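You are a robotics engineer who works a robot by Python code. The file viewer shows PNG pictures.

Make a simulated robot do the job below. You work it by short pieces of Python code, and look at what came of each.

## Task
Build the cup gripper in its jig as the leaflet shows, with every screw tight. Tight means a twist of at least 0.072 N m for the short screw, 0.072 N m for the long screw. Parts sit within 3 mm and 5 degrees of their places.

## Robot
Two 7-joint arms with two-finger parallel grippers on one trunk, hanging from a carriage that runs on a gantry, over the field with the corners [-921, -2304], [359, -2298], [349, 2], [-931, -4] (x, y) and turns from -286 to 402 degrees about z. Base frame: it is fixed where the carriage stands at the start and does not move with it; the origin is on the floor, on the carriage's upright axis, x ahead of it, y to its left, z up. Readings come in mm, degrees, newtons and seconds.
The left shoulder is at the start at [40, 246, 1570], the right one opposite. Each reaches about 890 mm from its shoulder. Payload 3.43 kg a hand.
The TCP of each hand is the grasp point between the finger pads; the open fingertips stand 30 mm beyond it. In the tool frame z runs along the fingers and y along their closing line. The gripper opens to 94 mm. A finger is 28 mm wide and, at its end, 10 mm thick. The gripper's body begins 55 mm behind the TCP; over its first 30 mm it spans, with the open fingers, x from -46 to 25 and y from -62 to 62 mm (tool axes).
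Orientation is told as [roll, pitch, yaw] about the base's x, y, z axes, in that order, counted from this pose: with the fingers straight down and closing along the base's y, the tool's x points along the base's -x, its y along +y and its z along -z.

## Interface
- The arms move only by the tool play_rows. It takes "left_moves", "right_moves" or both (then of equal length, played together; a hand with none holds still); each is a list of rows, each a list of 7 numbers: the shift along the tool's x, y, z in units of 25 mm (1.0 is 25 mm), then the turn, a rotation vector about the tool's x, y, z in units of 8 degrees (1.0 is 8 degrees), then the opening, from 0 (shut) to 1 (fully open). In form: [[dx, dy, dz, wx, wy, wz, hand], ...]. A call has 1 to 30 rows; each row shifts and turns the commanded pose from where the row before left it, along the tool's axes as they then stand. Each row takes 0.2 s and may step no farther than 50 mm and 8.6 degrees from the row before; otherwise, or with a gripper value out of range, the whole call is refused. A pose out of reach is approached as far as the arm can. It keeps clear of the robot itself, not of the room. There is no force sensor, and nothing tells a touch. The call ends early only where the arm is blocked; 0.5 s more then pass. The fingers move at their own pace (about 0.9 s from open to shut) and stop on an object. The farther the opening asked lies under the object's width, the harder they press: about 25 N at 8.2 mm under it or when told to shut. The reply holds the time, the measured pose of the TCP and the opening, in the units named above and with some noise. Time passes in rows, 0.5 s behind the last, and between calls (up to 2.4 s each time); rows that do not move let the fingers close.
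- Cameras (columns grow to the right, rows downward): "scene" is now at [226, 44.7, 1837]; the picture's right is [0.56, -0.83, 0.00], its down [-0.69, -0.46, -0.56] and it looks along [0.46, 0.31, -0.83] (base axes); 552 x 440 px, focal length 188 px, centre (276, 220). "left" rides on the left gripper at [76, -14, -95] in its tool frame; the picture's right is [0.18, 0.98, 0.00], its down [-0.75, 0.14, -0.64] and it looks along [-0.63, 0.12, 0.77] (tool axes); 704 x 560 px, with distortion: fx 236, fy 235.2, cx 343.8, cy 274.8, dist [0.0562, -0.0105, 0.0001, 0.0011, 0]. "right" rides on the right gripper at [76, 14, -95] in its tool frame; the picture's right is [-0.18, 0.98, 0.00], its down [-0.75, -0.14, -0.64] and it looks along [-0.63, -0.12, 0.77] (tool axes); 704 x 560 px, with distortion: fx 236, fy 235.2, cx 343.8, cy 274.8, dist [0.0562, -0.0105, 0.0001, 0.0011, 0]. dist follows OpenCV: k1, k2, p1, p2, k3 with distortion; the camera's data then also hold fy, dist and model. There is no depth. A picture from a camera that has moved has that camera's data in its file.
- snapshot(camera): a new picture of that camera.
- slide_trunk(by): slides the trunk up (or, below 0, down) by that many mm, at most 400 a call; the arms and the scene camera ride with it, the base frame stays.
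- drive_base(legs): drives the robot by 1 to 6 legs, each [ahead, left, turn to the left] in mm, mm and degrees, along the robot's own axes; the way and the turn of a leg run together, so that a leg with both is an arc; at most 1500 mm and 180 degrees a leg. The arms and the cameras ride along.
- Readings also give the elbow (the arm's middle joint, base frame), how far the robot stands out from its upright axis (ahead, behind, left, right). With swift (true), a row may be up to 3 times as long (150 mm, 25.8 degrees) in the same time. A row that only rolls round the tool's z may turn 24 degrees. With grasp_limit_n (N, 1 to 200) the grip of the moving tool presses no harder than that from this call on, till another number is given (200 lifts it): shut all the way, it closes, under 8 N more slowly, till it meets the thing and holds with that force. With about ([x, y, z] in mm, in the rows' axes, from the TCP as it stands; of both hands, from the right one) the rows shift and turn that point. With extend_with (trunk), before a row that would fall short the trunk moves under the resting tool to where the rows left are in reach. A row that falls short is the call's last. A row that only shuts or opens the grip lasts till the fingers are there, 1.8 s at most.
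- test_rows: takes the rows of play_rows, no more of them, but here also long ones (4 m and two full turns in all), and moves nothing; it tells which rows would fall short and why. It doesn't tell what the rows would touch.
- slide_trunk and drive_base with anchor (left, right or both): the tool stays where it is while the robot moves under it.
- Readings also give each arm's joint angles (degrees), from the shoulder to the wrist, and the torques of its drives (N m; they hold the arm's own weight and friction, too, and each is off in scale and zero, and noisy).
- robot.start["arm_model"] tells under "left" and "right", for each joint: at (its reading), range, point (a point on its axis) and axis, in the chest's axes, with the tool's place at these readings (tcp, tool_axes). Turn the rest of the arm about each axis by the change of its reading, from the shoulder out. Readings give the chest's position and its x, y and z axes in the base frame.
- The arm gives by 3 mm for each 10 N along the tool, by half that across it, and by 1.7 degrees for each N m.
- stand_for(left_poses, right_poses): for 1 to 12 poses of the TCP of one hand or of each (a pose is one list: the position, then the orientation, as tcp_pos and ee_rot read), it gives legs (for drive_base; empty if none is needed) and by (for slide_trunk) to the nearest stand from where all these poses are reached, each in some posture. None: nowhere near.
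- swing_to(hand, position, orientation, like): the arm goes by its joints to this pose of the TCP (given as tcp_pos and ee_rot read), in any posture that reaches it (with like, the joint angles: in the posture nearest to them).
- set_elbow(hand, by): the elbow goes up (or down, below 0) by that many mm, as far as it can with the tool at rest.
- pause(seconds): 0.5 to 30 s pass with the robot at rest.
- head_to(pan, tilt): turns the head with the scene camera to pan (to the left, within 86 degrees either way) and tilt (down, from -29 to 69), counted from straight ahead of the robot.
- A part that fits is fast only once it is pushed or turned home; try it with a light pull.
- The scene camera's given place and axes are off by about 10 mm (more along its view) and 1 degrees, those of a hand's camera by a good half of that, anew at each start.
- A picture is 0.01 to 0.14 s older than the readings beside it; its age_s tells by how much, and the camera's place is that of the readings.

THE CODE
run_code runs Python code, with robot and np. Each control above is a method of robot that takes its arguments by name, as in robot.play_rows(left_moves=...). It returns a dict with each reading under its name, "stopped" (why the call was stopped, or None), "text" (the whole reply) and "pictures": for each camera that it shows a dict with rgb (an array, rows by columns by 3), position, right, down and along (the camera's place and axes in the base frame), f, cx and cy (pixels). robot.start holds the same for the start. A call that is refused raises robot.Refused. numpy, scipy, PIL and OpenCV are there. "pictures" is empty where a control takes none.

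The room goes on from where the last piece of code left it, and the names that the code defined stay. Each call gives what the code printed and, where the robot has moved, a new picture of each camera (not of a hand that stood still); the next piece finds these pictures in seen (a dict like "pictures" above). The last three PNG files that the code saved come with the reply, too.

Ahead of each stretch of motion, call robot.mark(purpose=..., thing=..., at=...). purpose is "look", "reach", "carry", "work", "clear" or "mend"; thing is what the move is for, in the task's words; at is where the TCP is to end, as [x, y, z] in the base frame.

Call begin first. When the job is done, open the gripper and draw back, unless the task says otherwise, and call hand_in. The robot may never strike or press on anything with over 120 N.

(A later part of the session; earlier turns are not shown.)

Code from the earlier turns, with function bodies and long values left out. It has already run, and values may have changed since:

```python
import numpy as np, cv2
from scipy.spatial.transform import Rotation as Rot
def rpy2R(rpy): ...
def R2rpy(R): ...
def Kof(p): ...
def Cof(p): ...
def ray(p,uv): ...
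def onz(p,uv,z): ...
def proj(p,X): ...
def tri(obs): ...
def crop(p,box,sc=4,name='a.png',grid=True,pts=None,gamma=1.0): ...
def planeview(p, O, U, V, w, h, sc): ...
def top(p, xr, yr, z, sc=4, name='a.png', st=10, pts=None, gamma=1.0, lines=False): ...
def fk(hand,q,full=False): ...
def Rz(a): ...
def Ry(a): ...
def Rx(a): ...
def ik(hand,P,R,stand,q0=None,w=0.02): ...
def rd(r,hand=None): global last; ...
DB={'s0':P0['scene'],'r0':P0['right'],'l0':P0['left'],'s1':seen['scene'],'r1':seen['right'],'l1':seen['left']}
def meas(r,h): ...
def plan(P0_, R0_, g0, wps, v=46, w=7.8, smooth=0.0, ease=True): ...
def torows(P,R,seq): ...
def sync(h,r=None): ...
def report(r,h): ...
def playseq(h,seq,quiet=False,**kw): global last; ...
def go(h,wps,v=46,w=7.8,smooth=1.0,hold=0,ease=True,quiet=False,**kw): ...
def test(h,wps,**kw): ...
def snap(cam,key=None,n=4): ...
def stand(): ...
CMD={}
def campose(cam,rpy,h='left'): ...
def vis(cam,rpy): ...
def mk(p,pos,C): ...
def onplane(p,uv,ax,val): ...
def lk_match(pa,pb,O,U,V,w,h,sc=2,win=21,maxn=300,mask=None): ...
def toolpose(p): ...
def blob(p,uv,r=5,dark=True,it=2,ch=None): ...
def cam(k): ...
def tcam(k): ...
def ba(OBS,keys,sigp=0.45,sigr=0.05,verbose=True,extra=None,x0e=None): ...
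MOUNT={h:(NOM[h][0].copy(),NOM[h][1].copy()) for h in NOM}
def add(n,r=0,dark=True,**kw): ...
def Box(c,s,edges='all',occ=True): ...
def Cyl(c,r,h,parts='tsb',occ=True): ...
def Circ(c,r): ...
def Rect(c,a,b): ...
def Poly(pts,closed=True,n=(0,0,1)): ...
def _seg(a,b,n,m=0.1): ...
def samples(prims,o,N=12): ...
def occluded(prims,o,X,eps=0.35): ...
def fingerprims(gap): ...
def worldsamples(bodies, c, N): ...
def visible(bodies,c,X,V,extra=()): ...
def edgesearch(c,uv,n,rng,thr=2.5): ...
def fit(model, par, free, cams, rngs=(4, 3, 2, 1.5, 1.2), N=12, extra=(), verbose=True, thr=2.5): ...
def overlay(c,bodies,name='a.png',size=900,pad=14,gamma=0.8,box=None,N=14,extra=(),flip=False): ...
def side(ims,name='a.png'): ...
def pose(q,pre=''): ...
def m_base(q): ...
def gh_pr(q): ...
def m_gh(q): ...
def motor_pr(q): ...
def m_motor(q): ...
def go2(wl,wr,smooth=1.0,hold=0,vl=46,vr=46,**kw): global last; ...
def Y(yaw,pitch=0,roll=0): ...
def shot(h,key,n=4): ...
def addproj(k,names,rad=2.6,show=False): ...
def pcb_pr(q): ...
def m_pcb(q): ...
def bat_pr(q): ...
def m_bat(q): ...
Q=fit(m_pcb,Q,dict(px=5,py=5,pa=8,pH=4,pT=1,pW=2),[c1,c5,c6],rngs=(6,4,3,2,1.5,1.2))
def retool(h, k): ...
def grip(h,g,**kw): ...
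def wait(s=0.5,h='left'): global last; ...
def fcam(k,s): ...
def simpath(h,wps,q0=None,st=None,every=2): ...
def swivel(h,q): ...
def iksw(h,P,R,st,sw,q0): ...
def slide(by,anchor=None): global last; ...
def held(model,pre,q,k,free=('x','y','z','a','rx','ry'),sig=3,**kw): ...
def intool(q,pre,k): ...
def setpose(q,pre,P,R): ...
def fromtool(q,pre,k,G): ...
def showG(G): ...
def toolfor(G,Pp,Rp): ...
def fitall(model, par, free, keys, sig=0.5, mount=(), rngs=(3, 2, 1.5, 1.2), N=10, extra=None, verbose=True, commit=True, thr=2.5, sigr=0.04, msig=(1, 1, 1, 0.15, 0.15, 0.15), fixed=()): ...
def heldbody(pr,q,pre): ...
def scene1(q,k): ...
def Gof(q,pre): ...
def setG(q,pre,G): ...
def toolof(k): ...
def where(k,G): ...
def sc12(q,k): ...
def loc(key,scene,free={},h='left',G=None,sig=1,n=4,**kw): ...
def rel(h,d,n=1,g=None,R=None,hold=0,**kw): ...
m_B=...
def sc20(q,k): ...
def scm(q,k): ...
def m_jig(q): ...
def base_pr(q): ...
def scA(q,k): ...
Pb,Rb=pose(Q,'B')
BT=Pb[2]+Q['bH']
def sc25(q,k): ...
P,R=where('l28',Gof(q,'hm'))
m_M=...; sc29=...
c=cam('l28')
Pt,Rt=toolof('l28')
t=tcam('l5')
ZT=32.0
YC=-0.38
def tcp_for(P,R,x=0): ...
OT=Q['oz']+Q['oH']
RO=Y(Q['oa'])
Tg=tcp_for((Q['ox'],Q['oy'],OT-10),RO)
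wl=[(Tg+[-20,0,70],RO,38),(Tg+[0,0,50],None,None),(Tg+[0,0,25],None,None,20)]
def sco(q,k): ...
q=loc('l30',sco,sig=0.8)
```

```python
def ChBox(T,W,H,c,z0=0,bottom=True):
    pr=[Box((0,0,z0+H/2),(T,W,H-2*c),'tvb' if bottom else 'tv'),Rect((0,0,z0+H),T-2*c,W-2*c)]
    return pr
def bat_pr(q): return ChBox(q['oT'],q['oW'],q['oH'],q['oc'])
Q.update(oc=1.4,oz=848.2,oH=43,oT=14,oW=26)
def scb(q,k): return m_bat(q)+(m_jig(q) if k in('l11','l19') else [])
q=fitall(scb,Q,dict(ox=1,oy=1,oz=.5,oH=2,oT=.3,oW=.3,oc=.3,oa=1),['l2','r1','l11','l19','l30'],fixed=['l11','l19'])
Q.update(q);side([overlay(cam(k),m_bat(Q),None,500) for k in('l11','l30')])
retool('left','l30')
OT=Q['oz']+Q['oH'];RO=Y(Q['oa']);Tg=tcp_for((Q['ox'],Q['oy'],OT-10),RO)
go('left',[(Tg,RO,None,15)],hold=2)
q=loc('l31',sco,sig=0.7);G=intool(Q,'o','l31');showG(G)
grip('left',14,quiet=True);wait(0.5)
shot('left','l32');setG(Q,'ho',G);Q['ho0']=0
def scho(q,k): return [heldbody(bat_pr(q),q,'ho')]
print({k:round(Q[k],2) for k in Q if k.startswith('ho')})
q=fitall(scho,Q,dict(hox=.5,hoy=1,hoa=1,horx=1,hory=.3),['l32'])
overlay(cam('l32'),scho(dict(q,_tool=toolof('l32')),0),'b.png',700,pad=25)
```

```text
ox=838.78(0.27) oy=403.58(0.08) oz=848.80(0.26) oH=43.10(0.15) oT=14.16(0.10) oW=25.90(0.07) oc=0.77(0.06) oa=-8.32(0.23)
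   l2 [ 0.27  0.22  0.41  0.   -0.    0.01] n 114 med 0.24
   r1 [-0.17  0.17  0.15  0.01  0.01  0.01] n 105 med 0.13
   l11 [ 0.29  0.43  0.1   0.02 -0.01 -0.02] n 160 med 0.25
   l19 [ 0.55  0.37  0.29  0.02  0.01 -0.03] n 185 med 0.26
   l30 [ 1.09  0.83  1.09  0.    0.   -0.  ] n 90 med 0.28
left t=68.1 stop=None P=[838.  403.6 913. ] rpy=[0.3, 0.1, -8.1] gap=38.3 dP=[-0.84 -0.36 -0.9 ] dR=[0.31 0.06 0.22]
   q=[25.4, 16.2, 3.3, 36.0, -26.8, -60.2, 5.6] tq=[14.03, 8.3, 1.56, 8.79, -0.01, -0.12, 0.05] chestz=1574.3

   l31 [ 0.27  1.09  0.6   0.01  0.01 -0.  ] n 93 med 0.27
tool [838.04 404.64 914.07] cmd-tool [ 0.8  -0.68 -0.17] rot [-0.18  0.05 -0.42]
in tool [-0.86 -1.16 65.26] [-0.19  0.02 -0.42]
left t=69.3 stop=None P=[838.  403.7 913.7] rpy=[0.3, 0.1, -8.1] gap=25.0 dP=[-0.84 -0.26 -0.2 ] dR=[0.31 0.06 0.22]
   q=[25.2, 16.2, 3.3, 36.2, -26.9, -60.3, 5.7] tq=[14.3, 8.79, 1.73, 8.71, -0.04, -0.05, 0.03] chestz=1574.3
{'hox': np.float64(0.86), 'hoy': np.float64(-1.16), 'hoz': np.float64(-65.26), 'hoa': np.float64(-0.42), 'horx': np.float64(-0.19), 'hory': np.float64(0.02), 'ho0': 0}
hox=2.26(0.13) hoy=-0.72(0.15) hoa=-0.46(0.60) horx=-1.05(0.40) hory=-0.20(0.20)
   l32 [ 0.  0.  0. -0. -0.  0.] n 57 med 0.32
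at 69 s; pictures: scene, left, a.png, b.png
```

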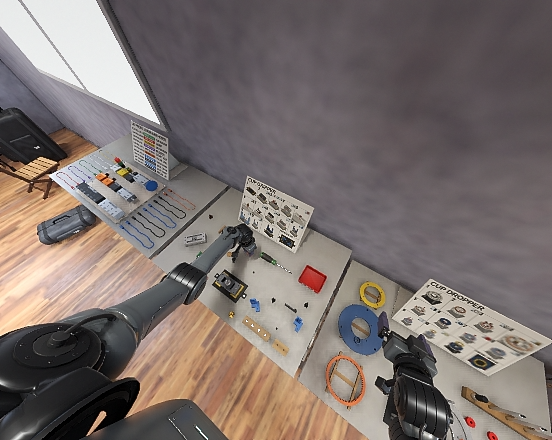

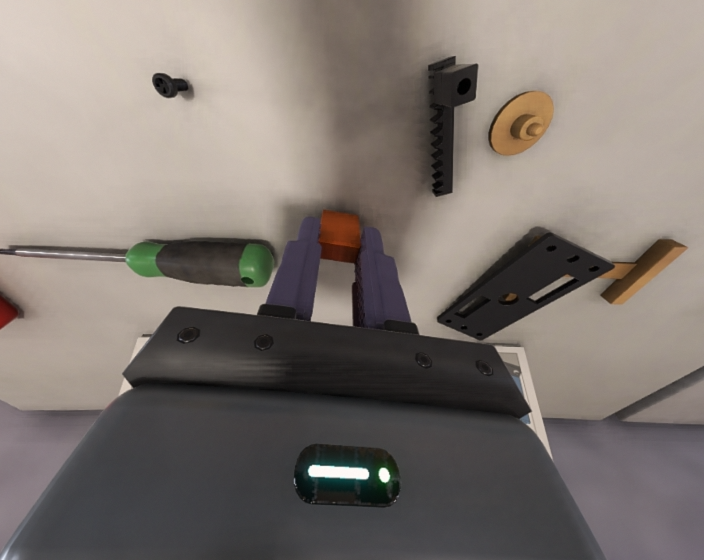

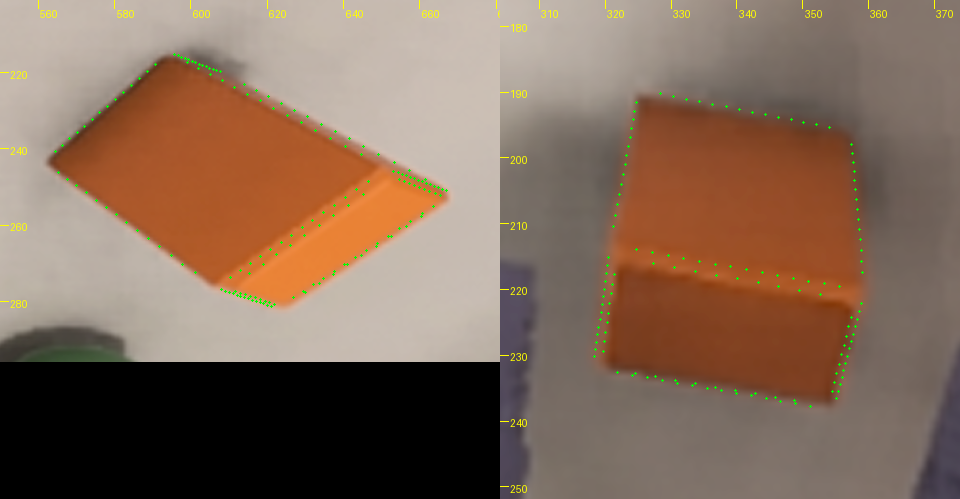

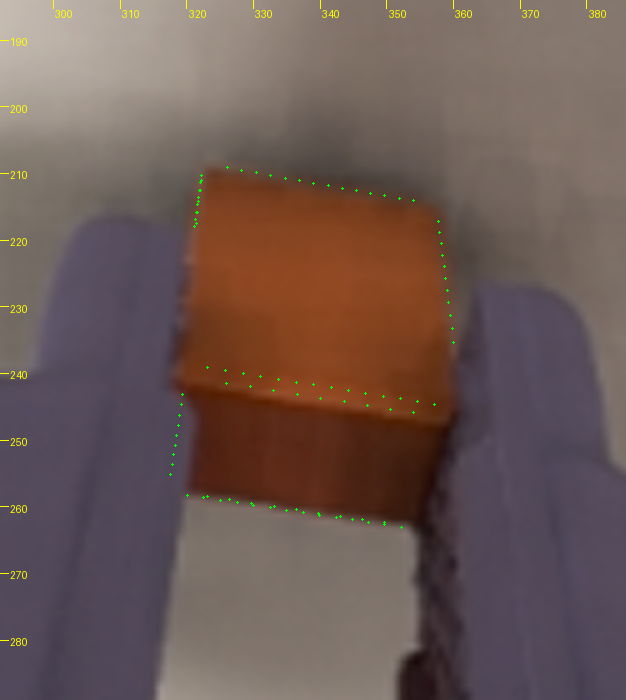

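```python
def shift(a,b,box):
    x0,y0,x1,y1=box
    A=DB[a]['rgb'][y0:y1,x0:x1].mean(2).astype(np.float32);B=DB[b]['rgb'][y0:y1,x0:x1].mean(2).astype(np.float32)
    w=np.eye(2,3,dtype=np.float32)
    cc,w=cv2.findTransformECC(A,B,w,cv2.MOTION_TRANSLATION,(3,100,1e-6),None,3);return w[:,2],round(cc,3)
shot('left','l33')
for b in('l32','l33'):
    print([shift('l31',b,bx) for bx in [(420,50,490,200),(485,85,560,160),(145,65,200,105),(10,235,200,285)]])
side([crop(DB[k],(305,195,375,275),7,None,gamma=0.7) for k in('l31','l32','l33')])
print(DB['l31']['age_s'])
```

```text
[(array([-0.04,  1.15], dtype=float32), 0.998), (array([-0.11,  0.91], dtype=float32), 0.995), (array([0.86, 1.18], dtype=float32), 0.995), (array([0.68, 0.38], dtype=float32), 0.976)]
[(array([-0.04,  1.15], dtype=float32), 0.998), (array([-0.11,  0.91], dtype=float32), 0.995), (array([0.83, 1.18], dtype=float32), 0.995), (array([0.67, 0.38], dtype=float32), 0.976)]
0.03
at 69 s; pictures: a.png
```

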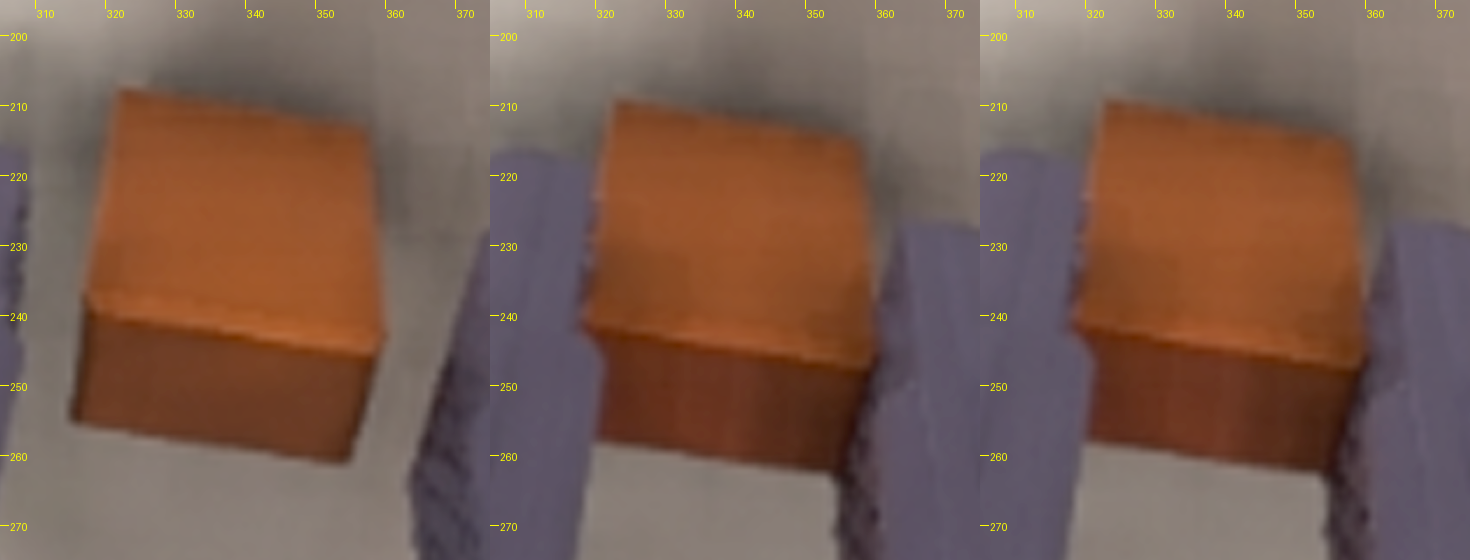

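```python
Q.update(hoz=-65.7,horx=0,hory=0,hoa=0,hox=2.4,hoy=-0.5)
q=fitall(scho,Q,dict(hox=.5,hoy=.5),['l33']);Q.update(hox=q['hox'],hoy=q['hoy'])
Pb,Rb=pose(Q,'B');BT=Pb[2]+Q['bH']
tgt=Pb+Rb@[Q['batx'],0,Q['bH']];print(tgt)
Ph,Rh=toolfor(Gof(Q,'ho'),tgt+[0,0,13],Rb)
robot.mark(purpose='carry',thing='battery (orange block)',at=(Ph-[0,0,43]).tolist())
retool('left','l31')
wl=[(CMD['left'][0]+[0,0,50],None,None),(Ph+[15,5,40],Rh,None),(Ph+[0,0,22],None,None),(Ph,None,None,15)]
test('left',wl);go('left',wl,hold=4)
def sc34(q,k): return m_jig(q)+m_B(q)+m_M(q)+[heldbody(bat_pr(q),q,'ho')]
q=loc('l34',sc34,dict(hox=.3,hoy=.3),G='ho');print(tgt)
overlay(cam('l34'),sc34(q,0),'a.png',1100)
```

```text
hox=2.55(0.08) hoy=-0.17(0.11)
   l33 [ 0.  0.  0. -0.  0. -0.] n 55 med 0.33
[647.59 413.14 895.52]
15 rows: every row is in reach
left t=73.2 stop=None P=[647.1 415.1 973. ] rpy=[0.0, -0.1, -90.3] gap=25.0 dP=[-0.66 -0.59 -1.22] dR=[-0.1   0.   -0.58]
   q=[-10.7, 34.2, 2.5, 86.8, -69.6, -53.3, -20.7] tq=[5.95, 13.42, 5.05, 7.48, -0.13, -0.04, 0.04] chestz=1574.4
hox=2.42(0.07) hoy=-0.44(0.10)
   l34 [ 0.45  0.5   0.8  -0.02  0.01  0.03] n 251 med 0.21
tool [647.58 415.49 973.55] cmd-tool [0.17 0.2  0.67] rot [0.13 0.08 0.51]
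l34 part at [647.22 412.92 907.86] a -90.22 rx -0.13 ry -0.08
[647.59 413.14 895.52]
at 73 s; pictures: scene, left, a.png
```

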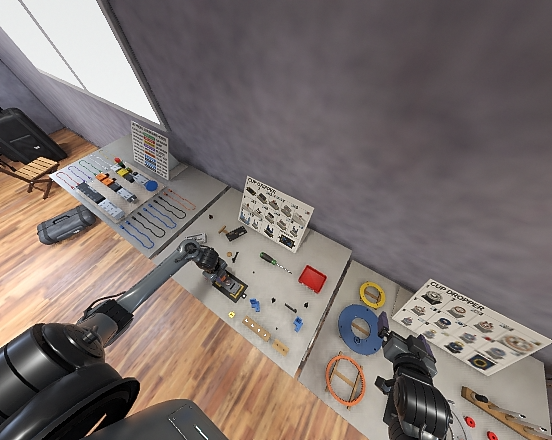

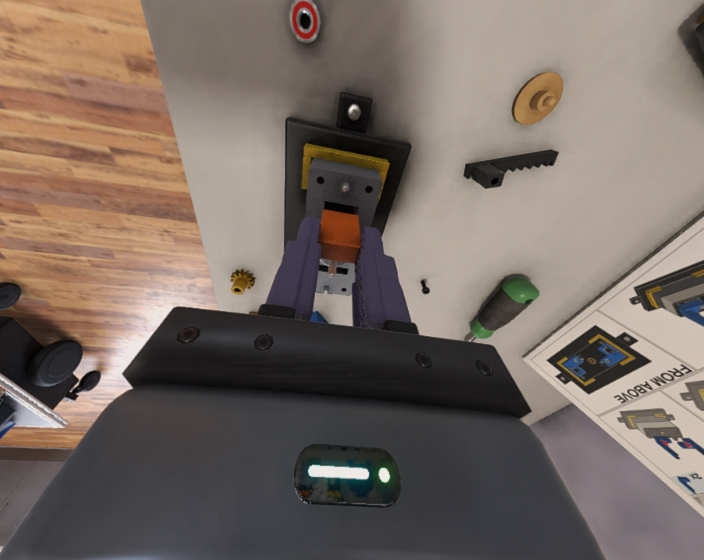

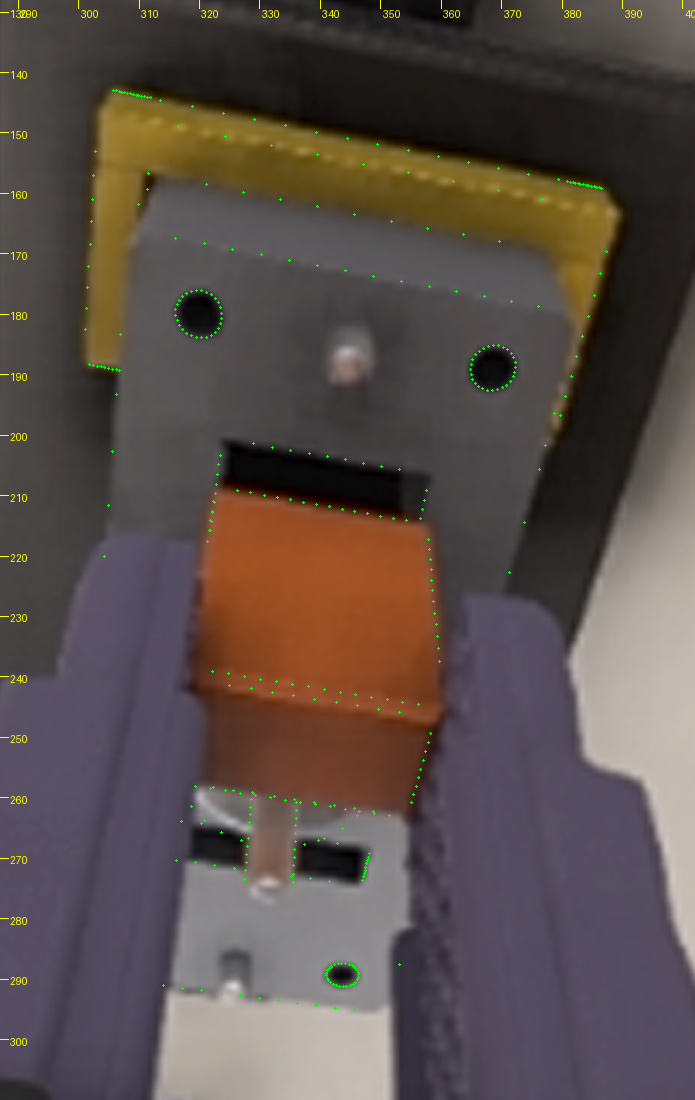

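```python
rel('left',(0.2,0.1,-10),3,hold=3,R=Rz(0.4)@CMD['left'][1])
q=loc('l35',sc34,dict(hox=.2,hoy=.2),G='ho');P,R=where('l35',Gof(q,'ho'));e=tgt-P;print(e)
if np.hypot(*e[:2])<0.9:
    rel('left',(0.6*e[0],0.6*e[1],-1.2),1,quiet=True)
    rel('left',(0,0,-6),3,hold=2)
    q=loc('l36',sc34,dict(hox=.5,hoy=.3,hoz=.3),G='ho')
    overlay(cam('l36'),sc34(q,0),'a.png',800,box=(290,160,400,280))
```

```text
left t=74.5 stop=None P=[647.5 416.1 963.6] rpy=[0.1, 0.0, -89.8] gap=25.0 dP=[-0.46  0.31 -0.62] dR=[ 0.   -0.1  -0.48]
   q=[-10.5, 34.0, 1.4, 85.0, -66.6, -52.8, -22.8] tq=[5.13, 14.17, 5.0, 7.71, -0.04, -0.01, 0.04] chestz=1574.4
hox=2.41(0.07) hoy=-0.46(0.09)
   l35 [ 0.3   0.38  0.37 -0.03 -0.01  0.01] n 253 med 0.20
tool [647.99 415.57 963.29] cmd-tool [-0.03  0.22  0.94] rot [0.06 0.03 0.35]
l35 part at [647.57 413.09 897.59] a -89.67 rx -0.06 ry -0.03
l35 part at [647.57 413.09 897.59] a -89.67 rx -0.06 ry -0.03
[ 0.02  0.05 -2.07]
left t=76.3 stop=None P=[647.6 415.2 956. ] rpy=[0.0, -0.1, -89.8] gap=25.0 dP=[-0.37 -0.62 -1.02] dR=[-0.1  -0.   -0.48]
   q=[-10.0, 33.9, 0.5, 83.4, -64.9, -52.3, -24.3] tq=[6.72, 14.39, 5.53, 7.46, 0.26, -0.27, 0.06] chestz=1574.4
hox=2.38(0.19) hoy=-0.48(0.10) hoz=-65.69(0.26)
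   l36 [ 0.85  0.68  0.26 -0.03 -0.01  0.02] n 238 med 0.24
tool [648.68 415.46 955.83] cmd-tool [-0.71  0.37  1.19] rot [ 0.14 -0.15  0.41]
l36 part at [648.04 412.92 890.15] a -89.73 rx -0.14 ry 0.15
at 76 s; pictures: scene, left, a.png
```

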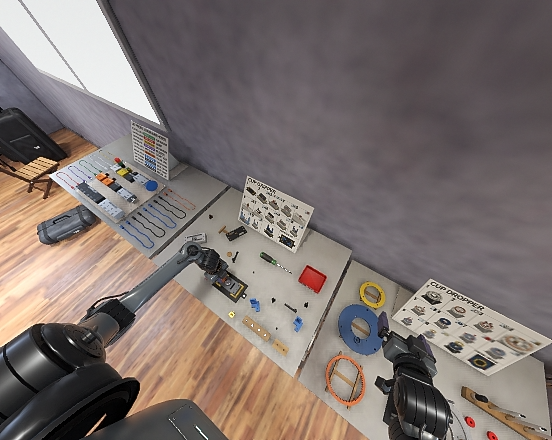

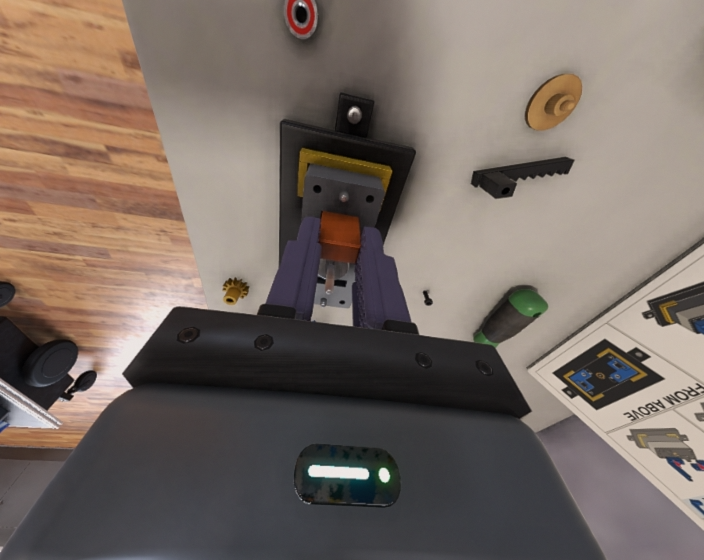

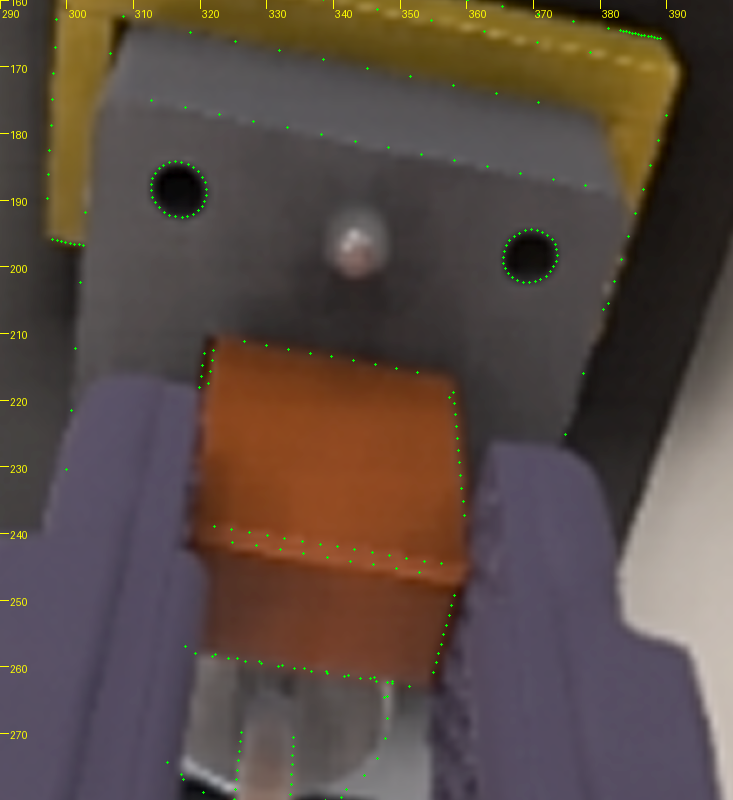

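```python
rel('left',(-0.4,0.1,-24.5),4,hold=2)
q=loc('l37',sc34,dict(hox=.5,hoy=.3,hoz=.3),G='ho');P,R=where('l37',Gof(q,'ho'))
if P[2]<868:
    robot.mark(purpose='clear',thing='battery (orange block)',at=(CMD['left'][0]+[0,0,50]).tolist())
    grip('left',38)
    go('left',[(CMD['left'][0]+[0,0,50],None,44,30)],hold=2)
    Q.update(Ox=tgt[0],Oy=tgt[1],Oz=866,Oa=Q['Ba'])
    def m_O(q): return [(bat_pr(q),*pose(q,'O'))]
    def sc38(q,k): return m_jig(q)+m_B(q)+m_M(q)+m_O(q)
    q=loc('l38',sc38,dict(Bx=.5,By=.5,Ba=.3,Ox=.5,Oy=.5,Oz=2,Mx=.5,My=.5))
    overlay(cam('l38'),sc38(q,0),'a.png',900)
def pcb_pr(q): return ChBox(q['pT'],q['pW'],q['pH'],q['pc'],bottom=False)
def pcb_occ(q): return [([Box((0,0,6.5),(24,54,13),'none')],np.array([q['px'],q['py'],848.2]),Rz(q['pa']))]
Q.update(px=674.5,py=623,pz=850.5,pa=90,pH=45,pT=7,pW=34,pc=0.9)
def scp(q,k): return m_pcb(q)
q=fitall(scp,Q,dict(px=3,py=3,pa=5,pH=3,pT=1,pW=1),['l5','l6','l8','l9','l10','l25'],fixed=['l5','l6','l8','l9','l10','l25'],extra=lambda k:pcb_occ(Q),rngs=(6,4,3,2,1.5,1.2))
side([overlay(cam(k),m_pcb(q),None,400,extra=pcb_occ(q)) for k in('l5','l8','l10','l25')],'b.png')
```

```text
left t=77.5 stop=None P=[647.5 414.8 929.7] rpy=[0.1, 0.1, -89.8] gap=25.0 dP=[-0.07 -1.12 -2.82] dR=[ 0.1  -0.1  -0.48]
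   q=[-9.3, 33.6, -2.8, 79.2, -57.9, -50.5, -29.4] tq=[5.47, 14.01, 5.17, 7.84, -0.05, 0.0, 0.07] chestz=1574.4
hox=2.43(0.20) hoy=-0.59(0.13) hoz=-65.72(0.27)
   l37 [ 0.56  0.42  0.63 -0.04 -0.01 -0.  ] n 218 med 0.22
tool [648.5  415.24 930.91] cmd-tool [-0.93  0.69  1.62] rot [ 0.02 -0.06  0.25]
l37 part at [647.86 412.78 865.18] a -89.57 rx -0.02 ry 0.06
l37 part at [647.86 412.78 865.18] a -89.57 rx -0.02 ry 0.06
left t=78.5 stop=None P=[647.5 414.8 929.8] rpy=[0.1, 0.0, -89.8] gap=37.7 dP=[-0.07 -1.12 -2.72] dR=[ 0.   -0.1  -0.48]
   q=[-9.3, 33.6, -2.8, 79.2, -57.9, -50.5, -29.4] tq=[5.37, 13.54, 4.7, 7.26, -0.05, -0.01, 0.02] chestz=1574.4
left t=79.6 stop=None P=[646.3 416.2 981.4] rpy=[0.2, 0.0, -89.8] gap=44.0 dP=[-1.27  0.28 -1.12] dR=[ 0.   -0.2  -0.48]
   q=[-11.0, 34.9, 2.7, 88.2, -71.5, -53.0, -18.0] tq=[5.75, 14.2, 5.32, 7.21, -0.07, 0.11, 0.05] chestz=1574.4
Bx=647.53(0.12) By=382.82(0.09) Ba=-89.88(0.08) Ox=647.66(0.14) Oy=413.59(0.32) Oz=864.18(0.69) Mx=647.42(0.13) My=383.36(0.20)
   l38 [0.77 0.07 0.81 0.   0.   0.01] n 335 med 0.19
tool [646.7  415.49 981.75] cmd-tool [0.86 0.43 0.77] rot [0.06 0.13 0.41]
px=676.13(0.04) py=622.99(0.03) pa=90.12(0.12) pH=45.09(0.05) pT=6.85(0.05) pW=33.85(0.06)
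   l5 [ 0.16 -0.16  0.79  0.01 -0.01  0.02] n 81 med 0.43
   l6 [ 0.36  0.34 -0.4   0.    0.01  0.02] n 84 med 0.43
   l8 [ 0.19 -0.12 -0.08 -0.    0.01  0.  ] n 67 med 0.21
   l9 [-0.13 -0.14 -0.22 -0.    0.01 -0.  ] n 78 med 0.24
   l10 [-0.37  0.14 -0.35  0.01  0.01  0.  ] n 82 med 0.21
   l25 [-1.01 -0.83 -0.25 -0.   -0.01  0.01] n 81 med 0.49
at 80 s; pictures: scene, left, a.png, b.png
```

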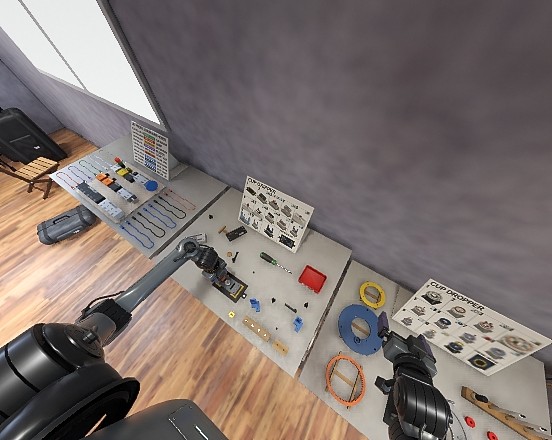

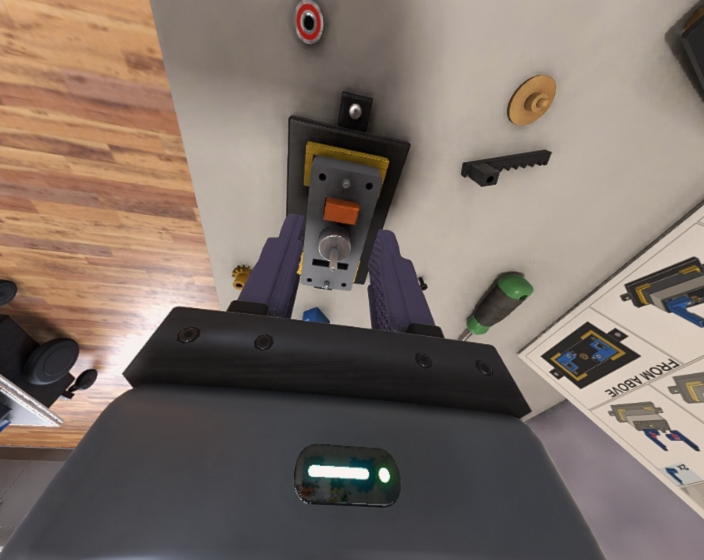

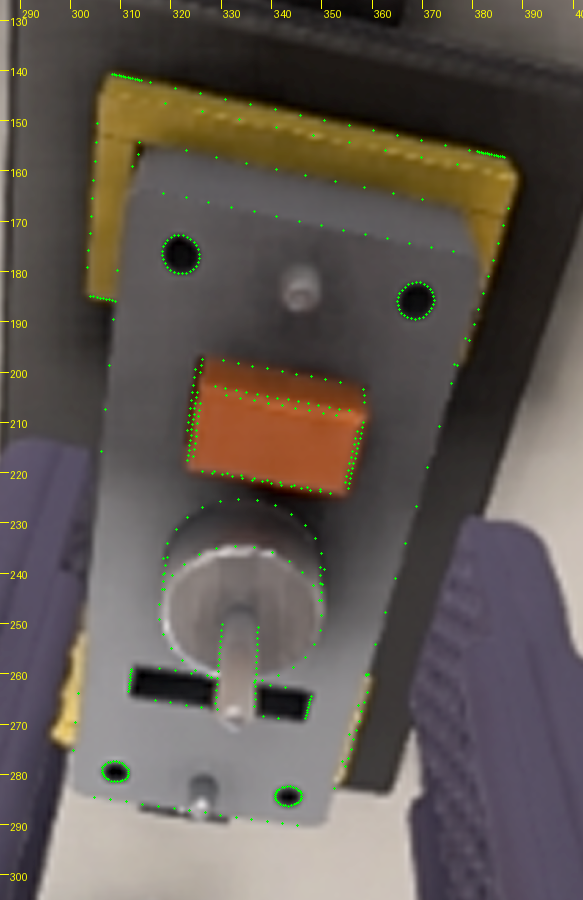

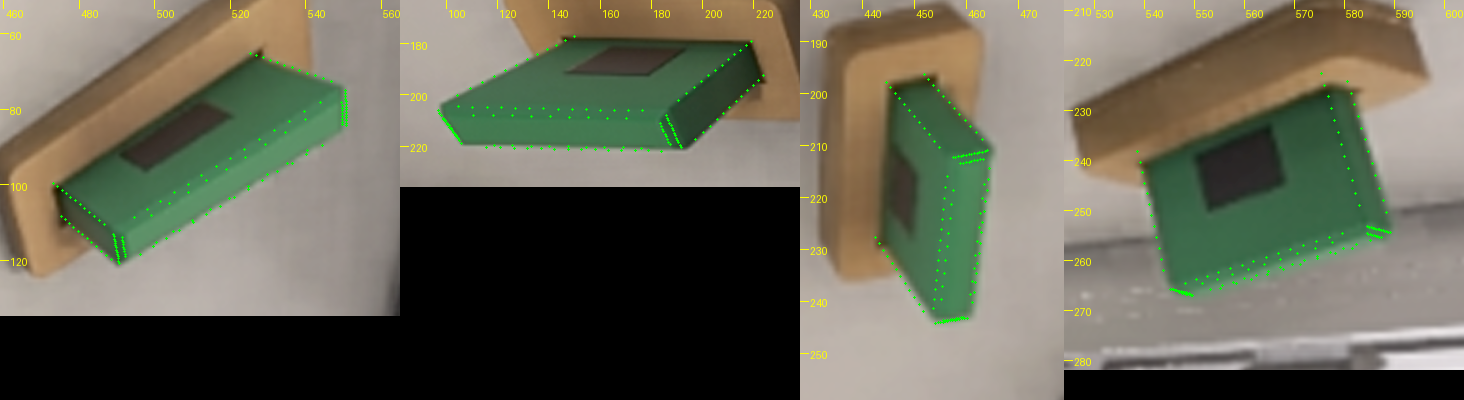

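```python
Q.update({k:q[k] for k in('px','py','pa','pH','pT','pW')})
q38=fitall(sc38,Q,dict(Bx=.5,By=.5,Ba=.3,Ox=.5,Oy=.5,Oz=2,Mx=.5,My=.5),['l38'],verbose=False);Q.update(q38)
retool('left','l38')
PT_=Q['pz']+Q['pH'];RP=Y(Q['pa']-180);Tg=tcp_for((Q['px'],Q['py'],PT_-9),RP)
robot.mark(purpose='reach',thing='circuit board (green)',at=Tg.tolist())
wl=[(Tg+[0,-20,62],RP,46),(Tg+[0,0,45],None,None),(Tg+[0,0,22],None,None,20)]
test('left',wl);go('left',wl,hold=3)
def scp(q,k): return m_pcb(q)+m_gh(q)
q=loc('l39',scp,sig=0.8,extra=lambda k:pcb_occ(Q))
overlay(cam('l39'),scp(q,0),'a.png',1000,extra=pcb_occ(Q))
```

```text
7 rows: every row is in reach
left t=81.7 stop=None P=[677.1 623.4 940.3] rpy=[-0.1, 0.2, -89.7] gap=45.9 dP=[ 0.59  0.41 -0.29] dR=[0.2  0.1  0.18]
   q=[12.5, 43.9, -2.3, 36.3, -56.3, -34.9, -57.9] tq=[8.13, 22.25, 4.14, 5.42, 0.03, -0.13, 0.07] chestz=1574.5

   l39 [ 0.24  0.75  0.71 -0.    0.02  0.01] n 182 med 0.25
tool [676.56 624.23 941.67] cmd-tool [-0.06 -1.24 -1.08] rot [-0.05 -0.04 -0.25]
at 82 s; pictures: scene, left, a.png
```

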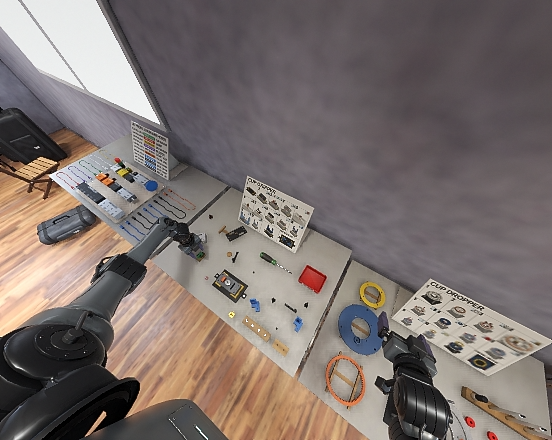

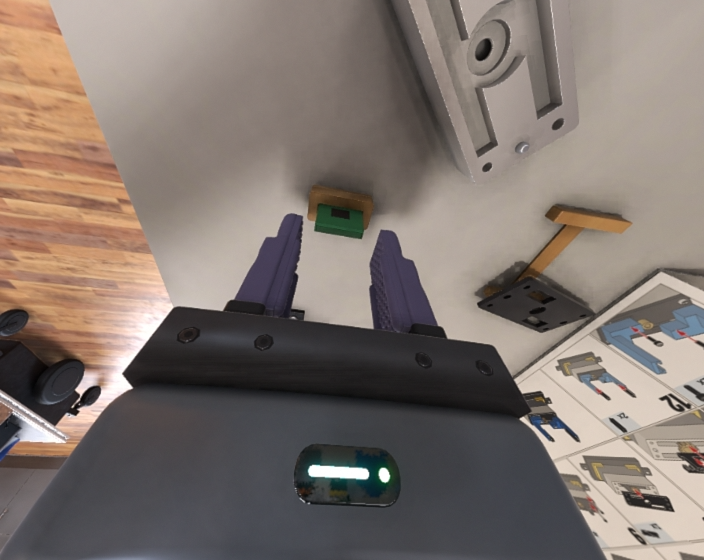

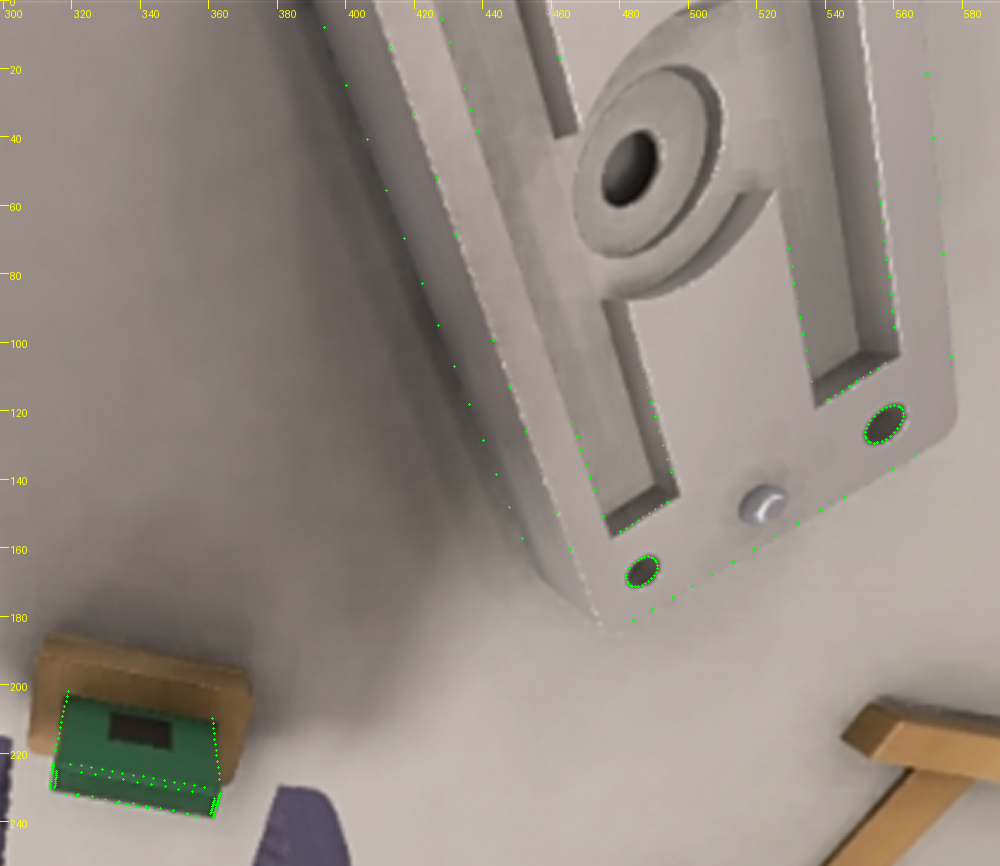

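```python
retool('left','l39')
go('left',[(Tg,RP,None,15)],hold=4)
q=loc('l40',scp,sig=0.8,extra=lambda k:pcb_occ(Q));showG(intool(dict(Q,pa=Q['pa']-180),'p','l40'))
grip('left',22,quiet=True);wait(0.5)
q=loc('l41',lambda q,k:m_gh(q),sig=0.6)
G=intool(dict(Q,pa=Q['pa']-180),'p','l41');showG(G);setG(Q,'hp',G)
print([shift('l40','l41',bx) for bx in [(440,10,600,190),(560,200,680,260)]])
robot.mark(purpose='carry',thing='circuit board (green)',at=[647.6,354.6,931])
go('left',[(CMD['left'][0]+[0,0,30],None,None,15)],hold=1)
shot('left','l42')
def schp(q,k): return [heldbody(pcb_pr(q),q,'hp')]
q=fitall(schp,Q,dict(hpx=1,hpy=1,hpa=1,hprx=1),['l42'])
side([crop(DB[k],(305,195,375,275),7,None,gamma=0.7) for k in('l40','l41')]+[overlay(cam('l42'),schp(dict(q,_tool=toolof('l42')),0),None,560,box=(305,195,375,275))])
```

```text
left t=83.2 stop=None P=[676.7 622.6 919. ] rpy=[-0.3, 0.2, -90.2] gap=45.9 dP=[ 0.19 -0.39  0.41] dR=[ 0.2   0.3  -0.32]
   q=[17.3, 41.6, -5.1, 26.8, -51.1, -32.7, -65.1] tq=[8.73, 21.02, 3.27, 5.11, -0.06, -0.01, 0.05] chestz=1574.5

   l40 [ 0.46  0.94  0.64 -0.    0.01 -0.  ] n 181 med 0.24
tool [676.38 622.62 918.41] cmd-tool [0.13 0.37 0.17] rot [-0.18 -0.26  0.28]
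in tool [ 0.16  0.05 67.92] [ 0.25 -0.18  0.27]
left t=84.5 stop=None P=[676.7 622.6 918.9] rpy=[-0.3, 0.2, -90.2] gap=32.7 dP=[ 0.19 -0.39  0.31] dR=[ 0.2   0.3  -0.32]
   q=[17.3, 41.6, -5.1, 26.8, -51.1, -32.7, -65.1] tq=[9.18, 20.95, 3.13, 4.83, -0.01, -0.02, 0.03] chestz=1574.5

   l41 [ 0.74  0.9   0.23  0.    0.   -0.01] n 105 med 0.23
tool [676.65 622.58 917.97] cmd-tool [-0.15  0.41  0.62] rot [-0.19 -0.24  0.28]
in tool [ 0.18 -0.24 67.47] [ 0.24 -0.19  0.28]
[(array([ 0.1 , -0.03], dtype=float32), 0.997), (array([0.12, 0.03], dtype=float32), 0.998)]
left t=85.6 stop=None P=[678.1 623.  947.9] rpy=[-0.3, 0.2, -90.2] gap=32.7 dP=[ 1.59  0.01 -0.69] dR=[ 0.2   0.3  -0.32]
   q=[11.7, 44.5, -2.5, 38.7, -57.8, -35.1, -55.9] tq=[8.96, 21.92, 4.1, 4.9, -0.01, 0.12, 0.01] chestz=1574.5
hpx=-0.40(0.08) hpy=-0.43(0.17) hpa=-0.10(0.52) hprx=-0.37(0.34)
   l42 [ 0.  0.  0. -0.  0.  0.] n 48 med 0.25
at 86 s; pictures: scene, left, a.png
```

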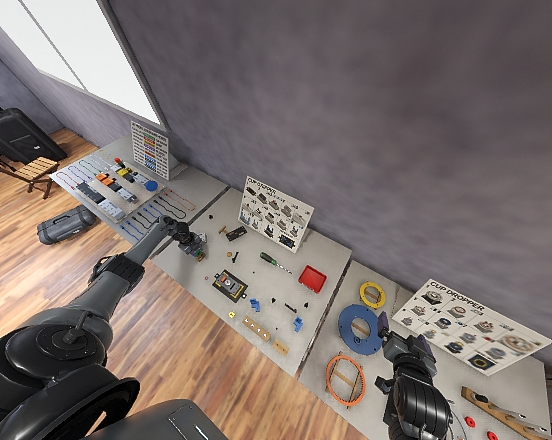

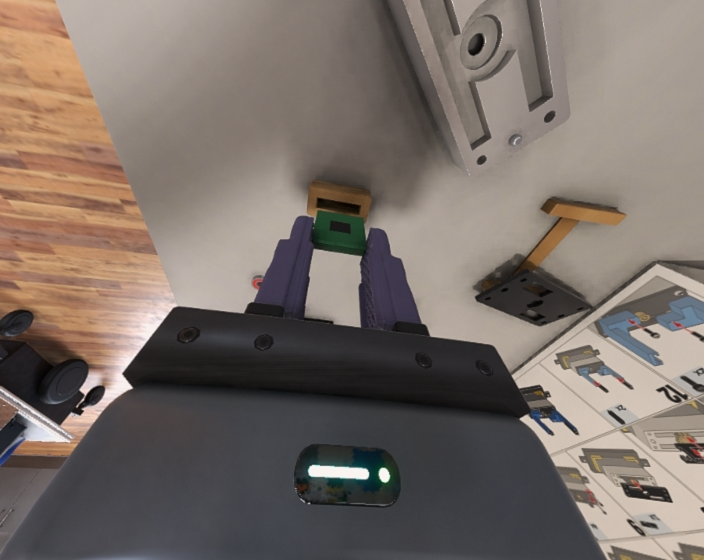

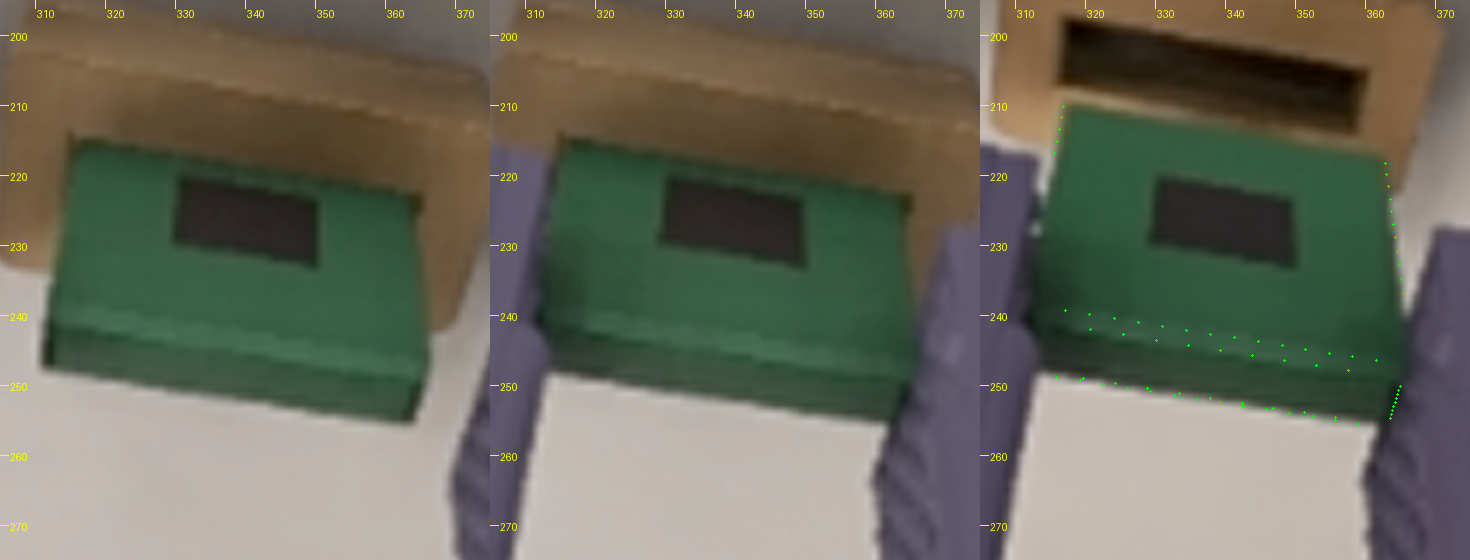

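```python
ks=['l5','l6','l8','l9','l10','l25','l39','l40']
q=fitall(lambda q,k:m_pcb(q),dict(Q,prx=0,pry=0),dict(px=1,py=1,pa=2,pH=1,pT=.3,pW=.3,prx=3,pry=3,pc=.5),ks,fixed=ks,extra=lambda k:pcb_occ(Q),verbose=0.5)
print(onplane(tcam('l42'),(340,213.6),0,0.3+3.5))
```

```text
px=676.54(0.09) py=623.26(0.10) pa=90.28(0.11) pH=45.13(0.05) pT=7.01(0.05) pW=33.95(0.05) prx=0.33(0.15) pry=-0.59(0.13) pc=1.18(0.04)
[ 3.8  -0.55 63.5 ]
at 86 s; pictures: none, as the robot has not moved
```

```python
Q.update(pH=42.1,pT=7,pW=34,pc=1.2,hpx=-0.5,hpy=-0.4,hpz=-64.8,hpa=0,hprx=0,hpry=0)
def pcb_pr(q): return ChBox(q['pT'],q['pW'],q['pH'],q['pc'])
Pb,Rb=pose(Q,'B');tgt=Pb+Rb@[Q['pcx'],0,Q['bH']];print(tgt)
Ph,Rh=toolfor(Gof(Q,'hp'),tgt+[0,0,13],Rb)
wl=[(CMD['left'][0]+[-5,-50,65],None,None),(Ph+[0,30,50],Rh,None),(Ph+[0,0,42],None,None),(Ph+[0,0,22],None,None),(Ph,None,None,15)]
test('left',wl);go('left',wl,hold=4,smooth=0.6)
def sc43(q,k): return m_jig(q)+m_B(q)+m_M(q)+m_O(q)+[heldbody(pcb_pr(q),q,'hp')]
q=loc('l43',sc43,dict(hpx=.3,hpy=.3),G='hp');print(tgt)
overlay(cam('l43'),sc43(q,0),'a.png',1100)
```

```text
[647.56 354.67 895.52]
10 rows: every row is in reach
left t=88.4 stop=None P=[647.6 353.7 974.8] rpy=[-0.3, 0.2, -90.2] gap=32.7 dP=[-0.36 -0.47  1.48] dR=[ 0.2   0.3  -0.32]
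   q=[-1.3, 46.5, -26.5, 92.7, -64.3, -44.9, 2.1] tq=[7.14, 13.7, 5.65, 6.55, -0.14, -0.02, 0.04] chestz=1574.3
hpx=-0.42(0.07) hpy=-0.16(0.10)
   l43 [ 0.93  0.56  0.17  0.01 -0.02 -0.05] n 317 med 0.22
tool [648.6  353.75 974.36] cmd-tool [-0.64  0.42 -1.04] rot [-0.15 -0.23  0.29]
l43 part at [648.19 354.34 909.56] a -90.17 rx 0.15 ry 0.23
[647.56 354.67 895.52]
at 88 s; pictures: scene, left, a.png
```

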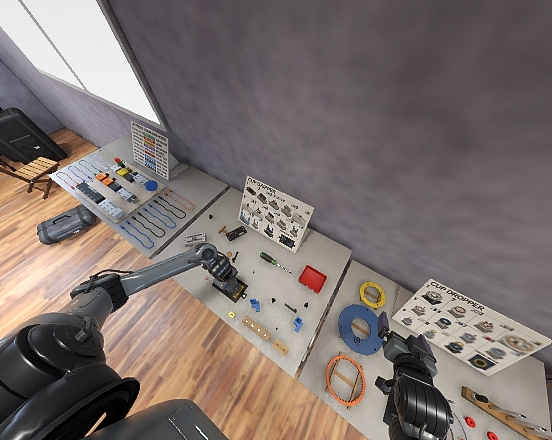

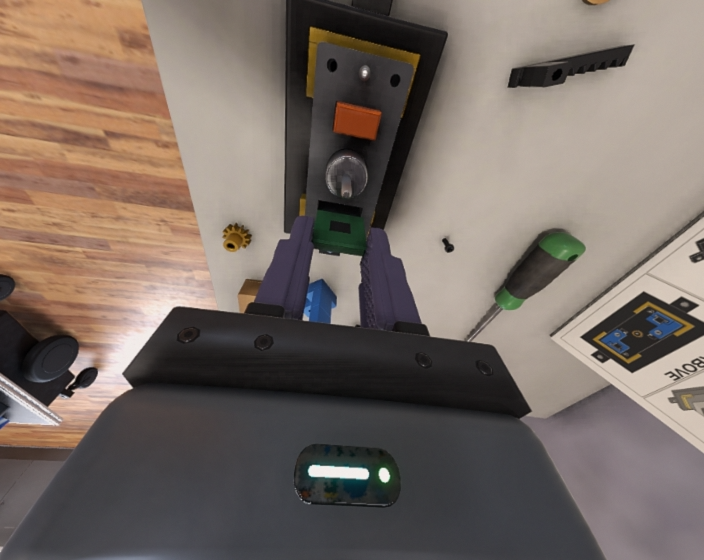

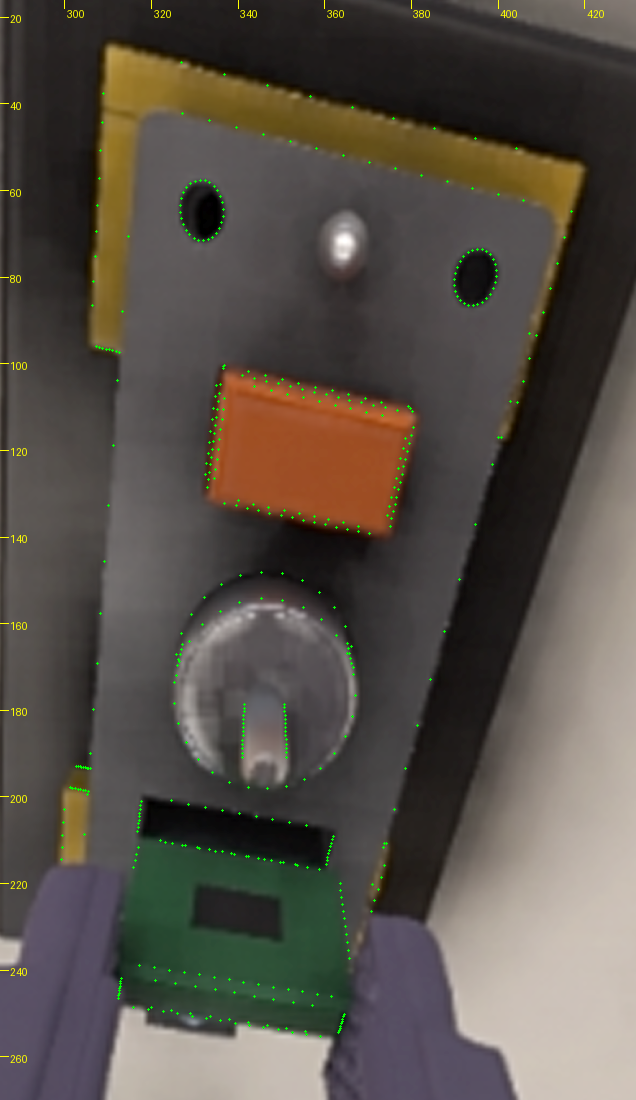

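```python
def insert_steps(h,scene,pre,tgt,keys,above=2.2,depth=5,free=None,gain=0.6,tol=0.9,R=None):
    free=free or {pre+'x':.2,pre+'y':.2}
    P,_=where(keys[0],Gof(Q,pre));e=tgt-P
    rel(h,(gain*e[0],gain*e[1],e[2]+above+0.3),3,hold=3,R=R,quiet=True)
    q=loc(keys[1],scene,free,h=h);P,_=where(keys[1],Gof(q,pre));e=tgt-P;print('err',e)
    if np.hypot(*e[:2])<tol:
        seq=[(CMD[h][0]+[gain*e[0],gain*e[1],dz],CMD[h][1],CMD[h][2]) for dz in np.linspace(-1,e[2]-depth,4)]
        playseq(h,seq+[seq[-1]]*2)
        q=loc(keys[2],scene,{pre+'x':.5,pre+'y':.3,pre+'z':.3},h=h);P,_=where(keys[2],Gof(q,pre));print('err',tgt-P)
        return q,keys[2]
    return q,keys[1]
q,k=insert_steps('left',sc43,'hp',tgt,['l43','l44','l45'])
overlay(cam(k),sc43(q,0),'a.png',800,box=(290,160,400,280))
```

```text
l43 part at [647.95 354.42 909.56] a -90.17 rx 0.15 ry 0.23
hpx=-0.41(0.07) hpy=-0.27(0.10)
   l44 [ 0.03 -0.09 -0.2  -0.    0.01 -0.02] n 302 med 0.22
tool [648.01 353.37 961.01] cmd-tool [-0.28  0.95  0.78] rot [-0.25 -0.14  0.28]
l44 part at [647.6  354.06 896.21] a -90.15 rx 0.25 ry 0.14
err [-0.03  0.6  -0.69]
left t=91.0 stop=None P=[646.4 353.7 954.3] rpy=[-0.2, 0.3, -90.2] gap=32.7 dP=[-1.31 -0.98 -1.8 ] dR=[ 0.3   0.2  -0.32]
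   q=[-1.3, 45.4, -28.1, 89.6, -59.9, -44.7, -1.9] tq=[5.72, 12.9, 4.79, 7.01, -0.24, 0.33, 0.05] chestz=1574.3
hpx=-0.49(0.18) hpy=0.03(0.10) hpz=-64.59(0.26)
   l45 [ 0.94  0.4   0.15 -0.02  0.01  0.02] n 286 med 0.21
tool [647.46 353.91 955.43] cmd-tool [0.25 0.76 0.67] rot [-0.32 -0.08  0.36]
l45 part at [647.4  354.77 890.85] a -90.23 rx 0.32 ry 0.08
err [ 0.16 -0.1   4.68]
at 91 s; pictures: scene, left, a.png
```

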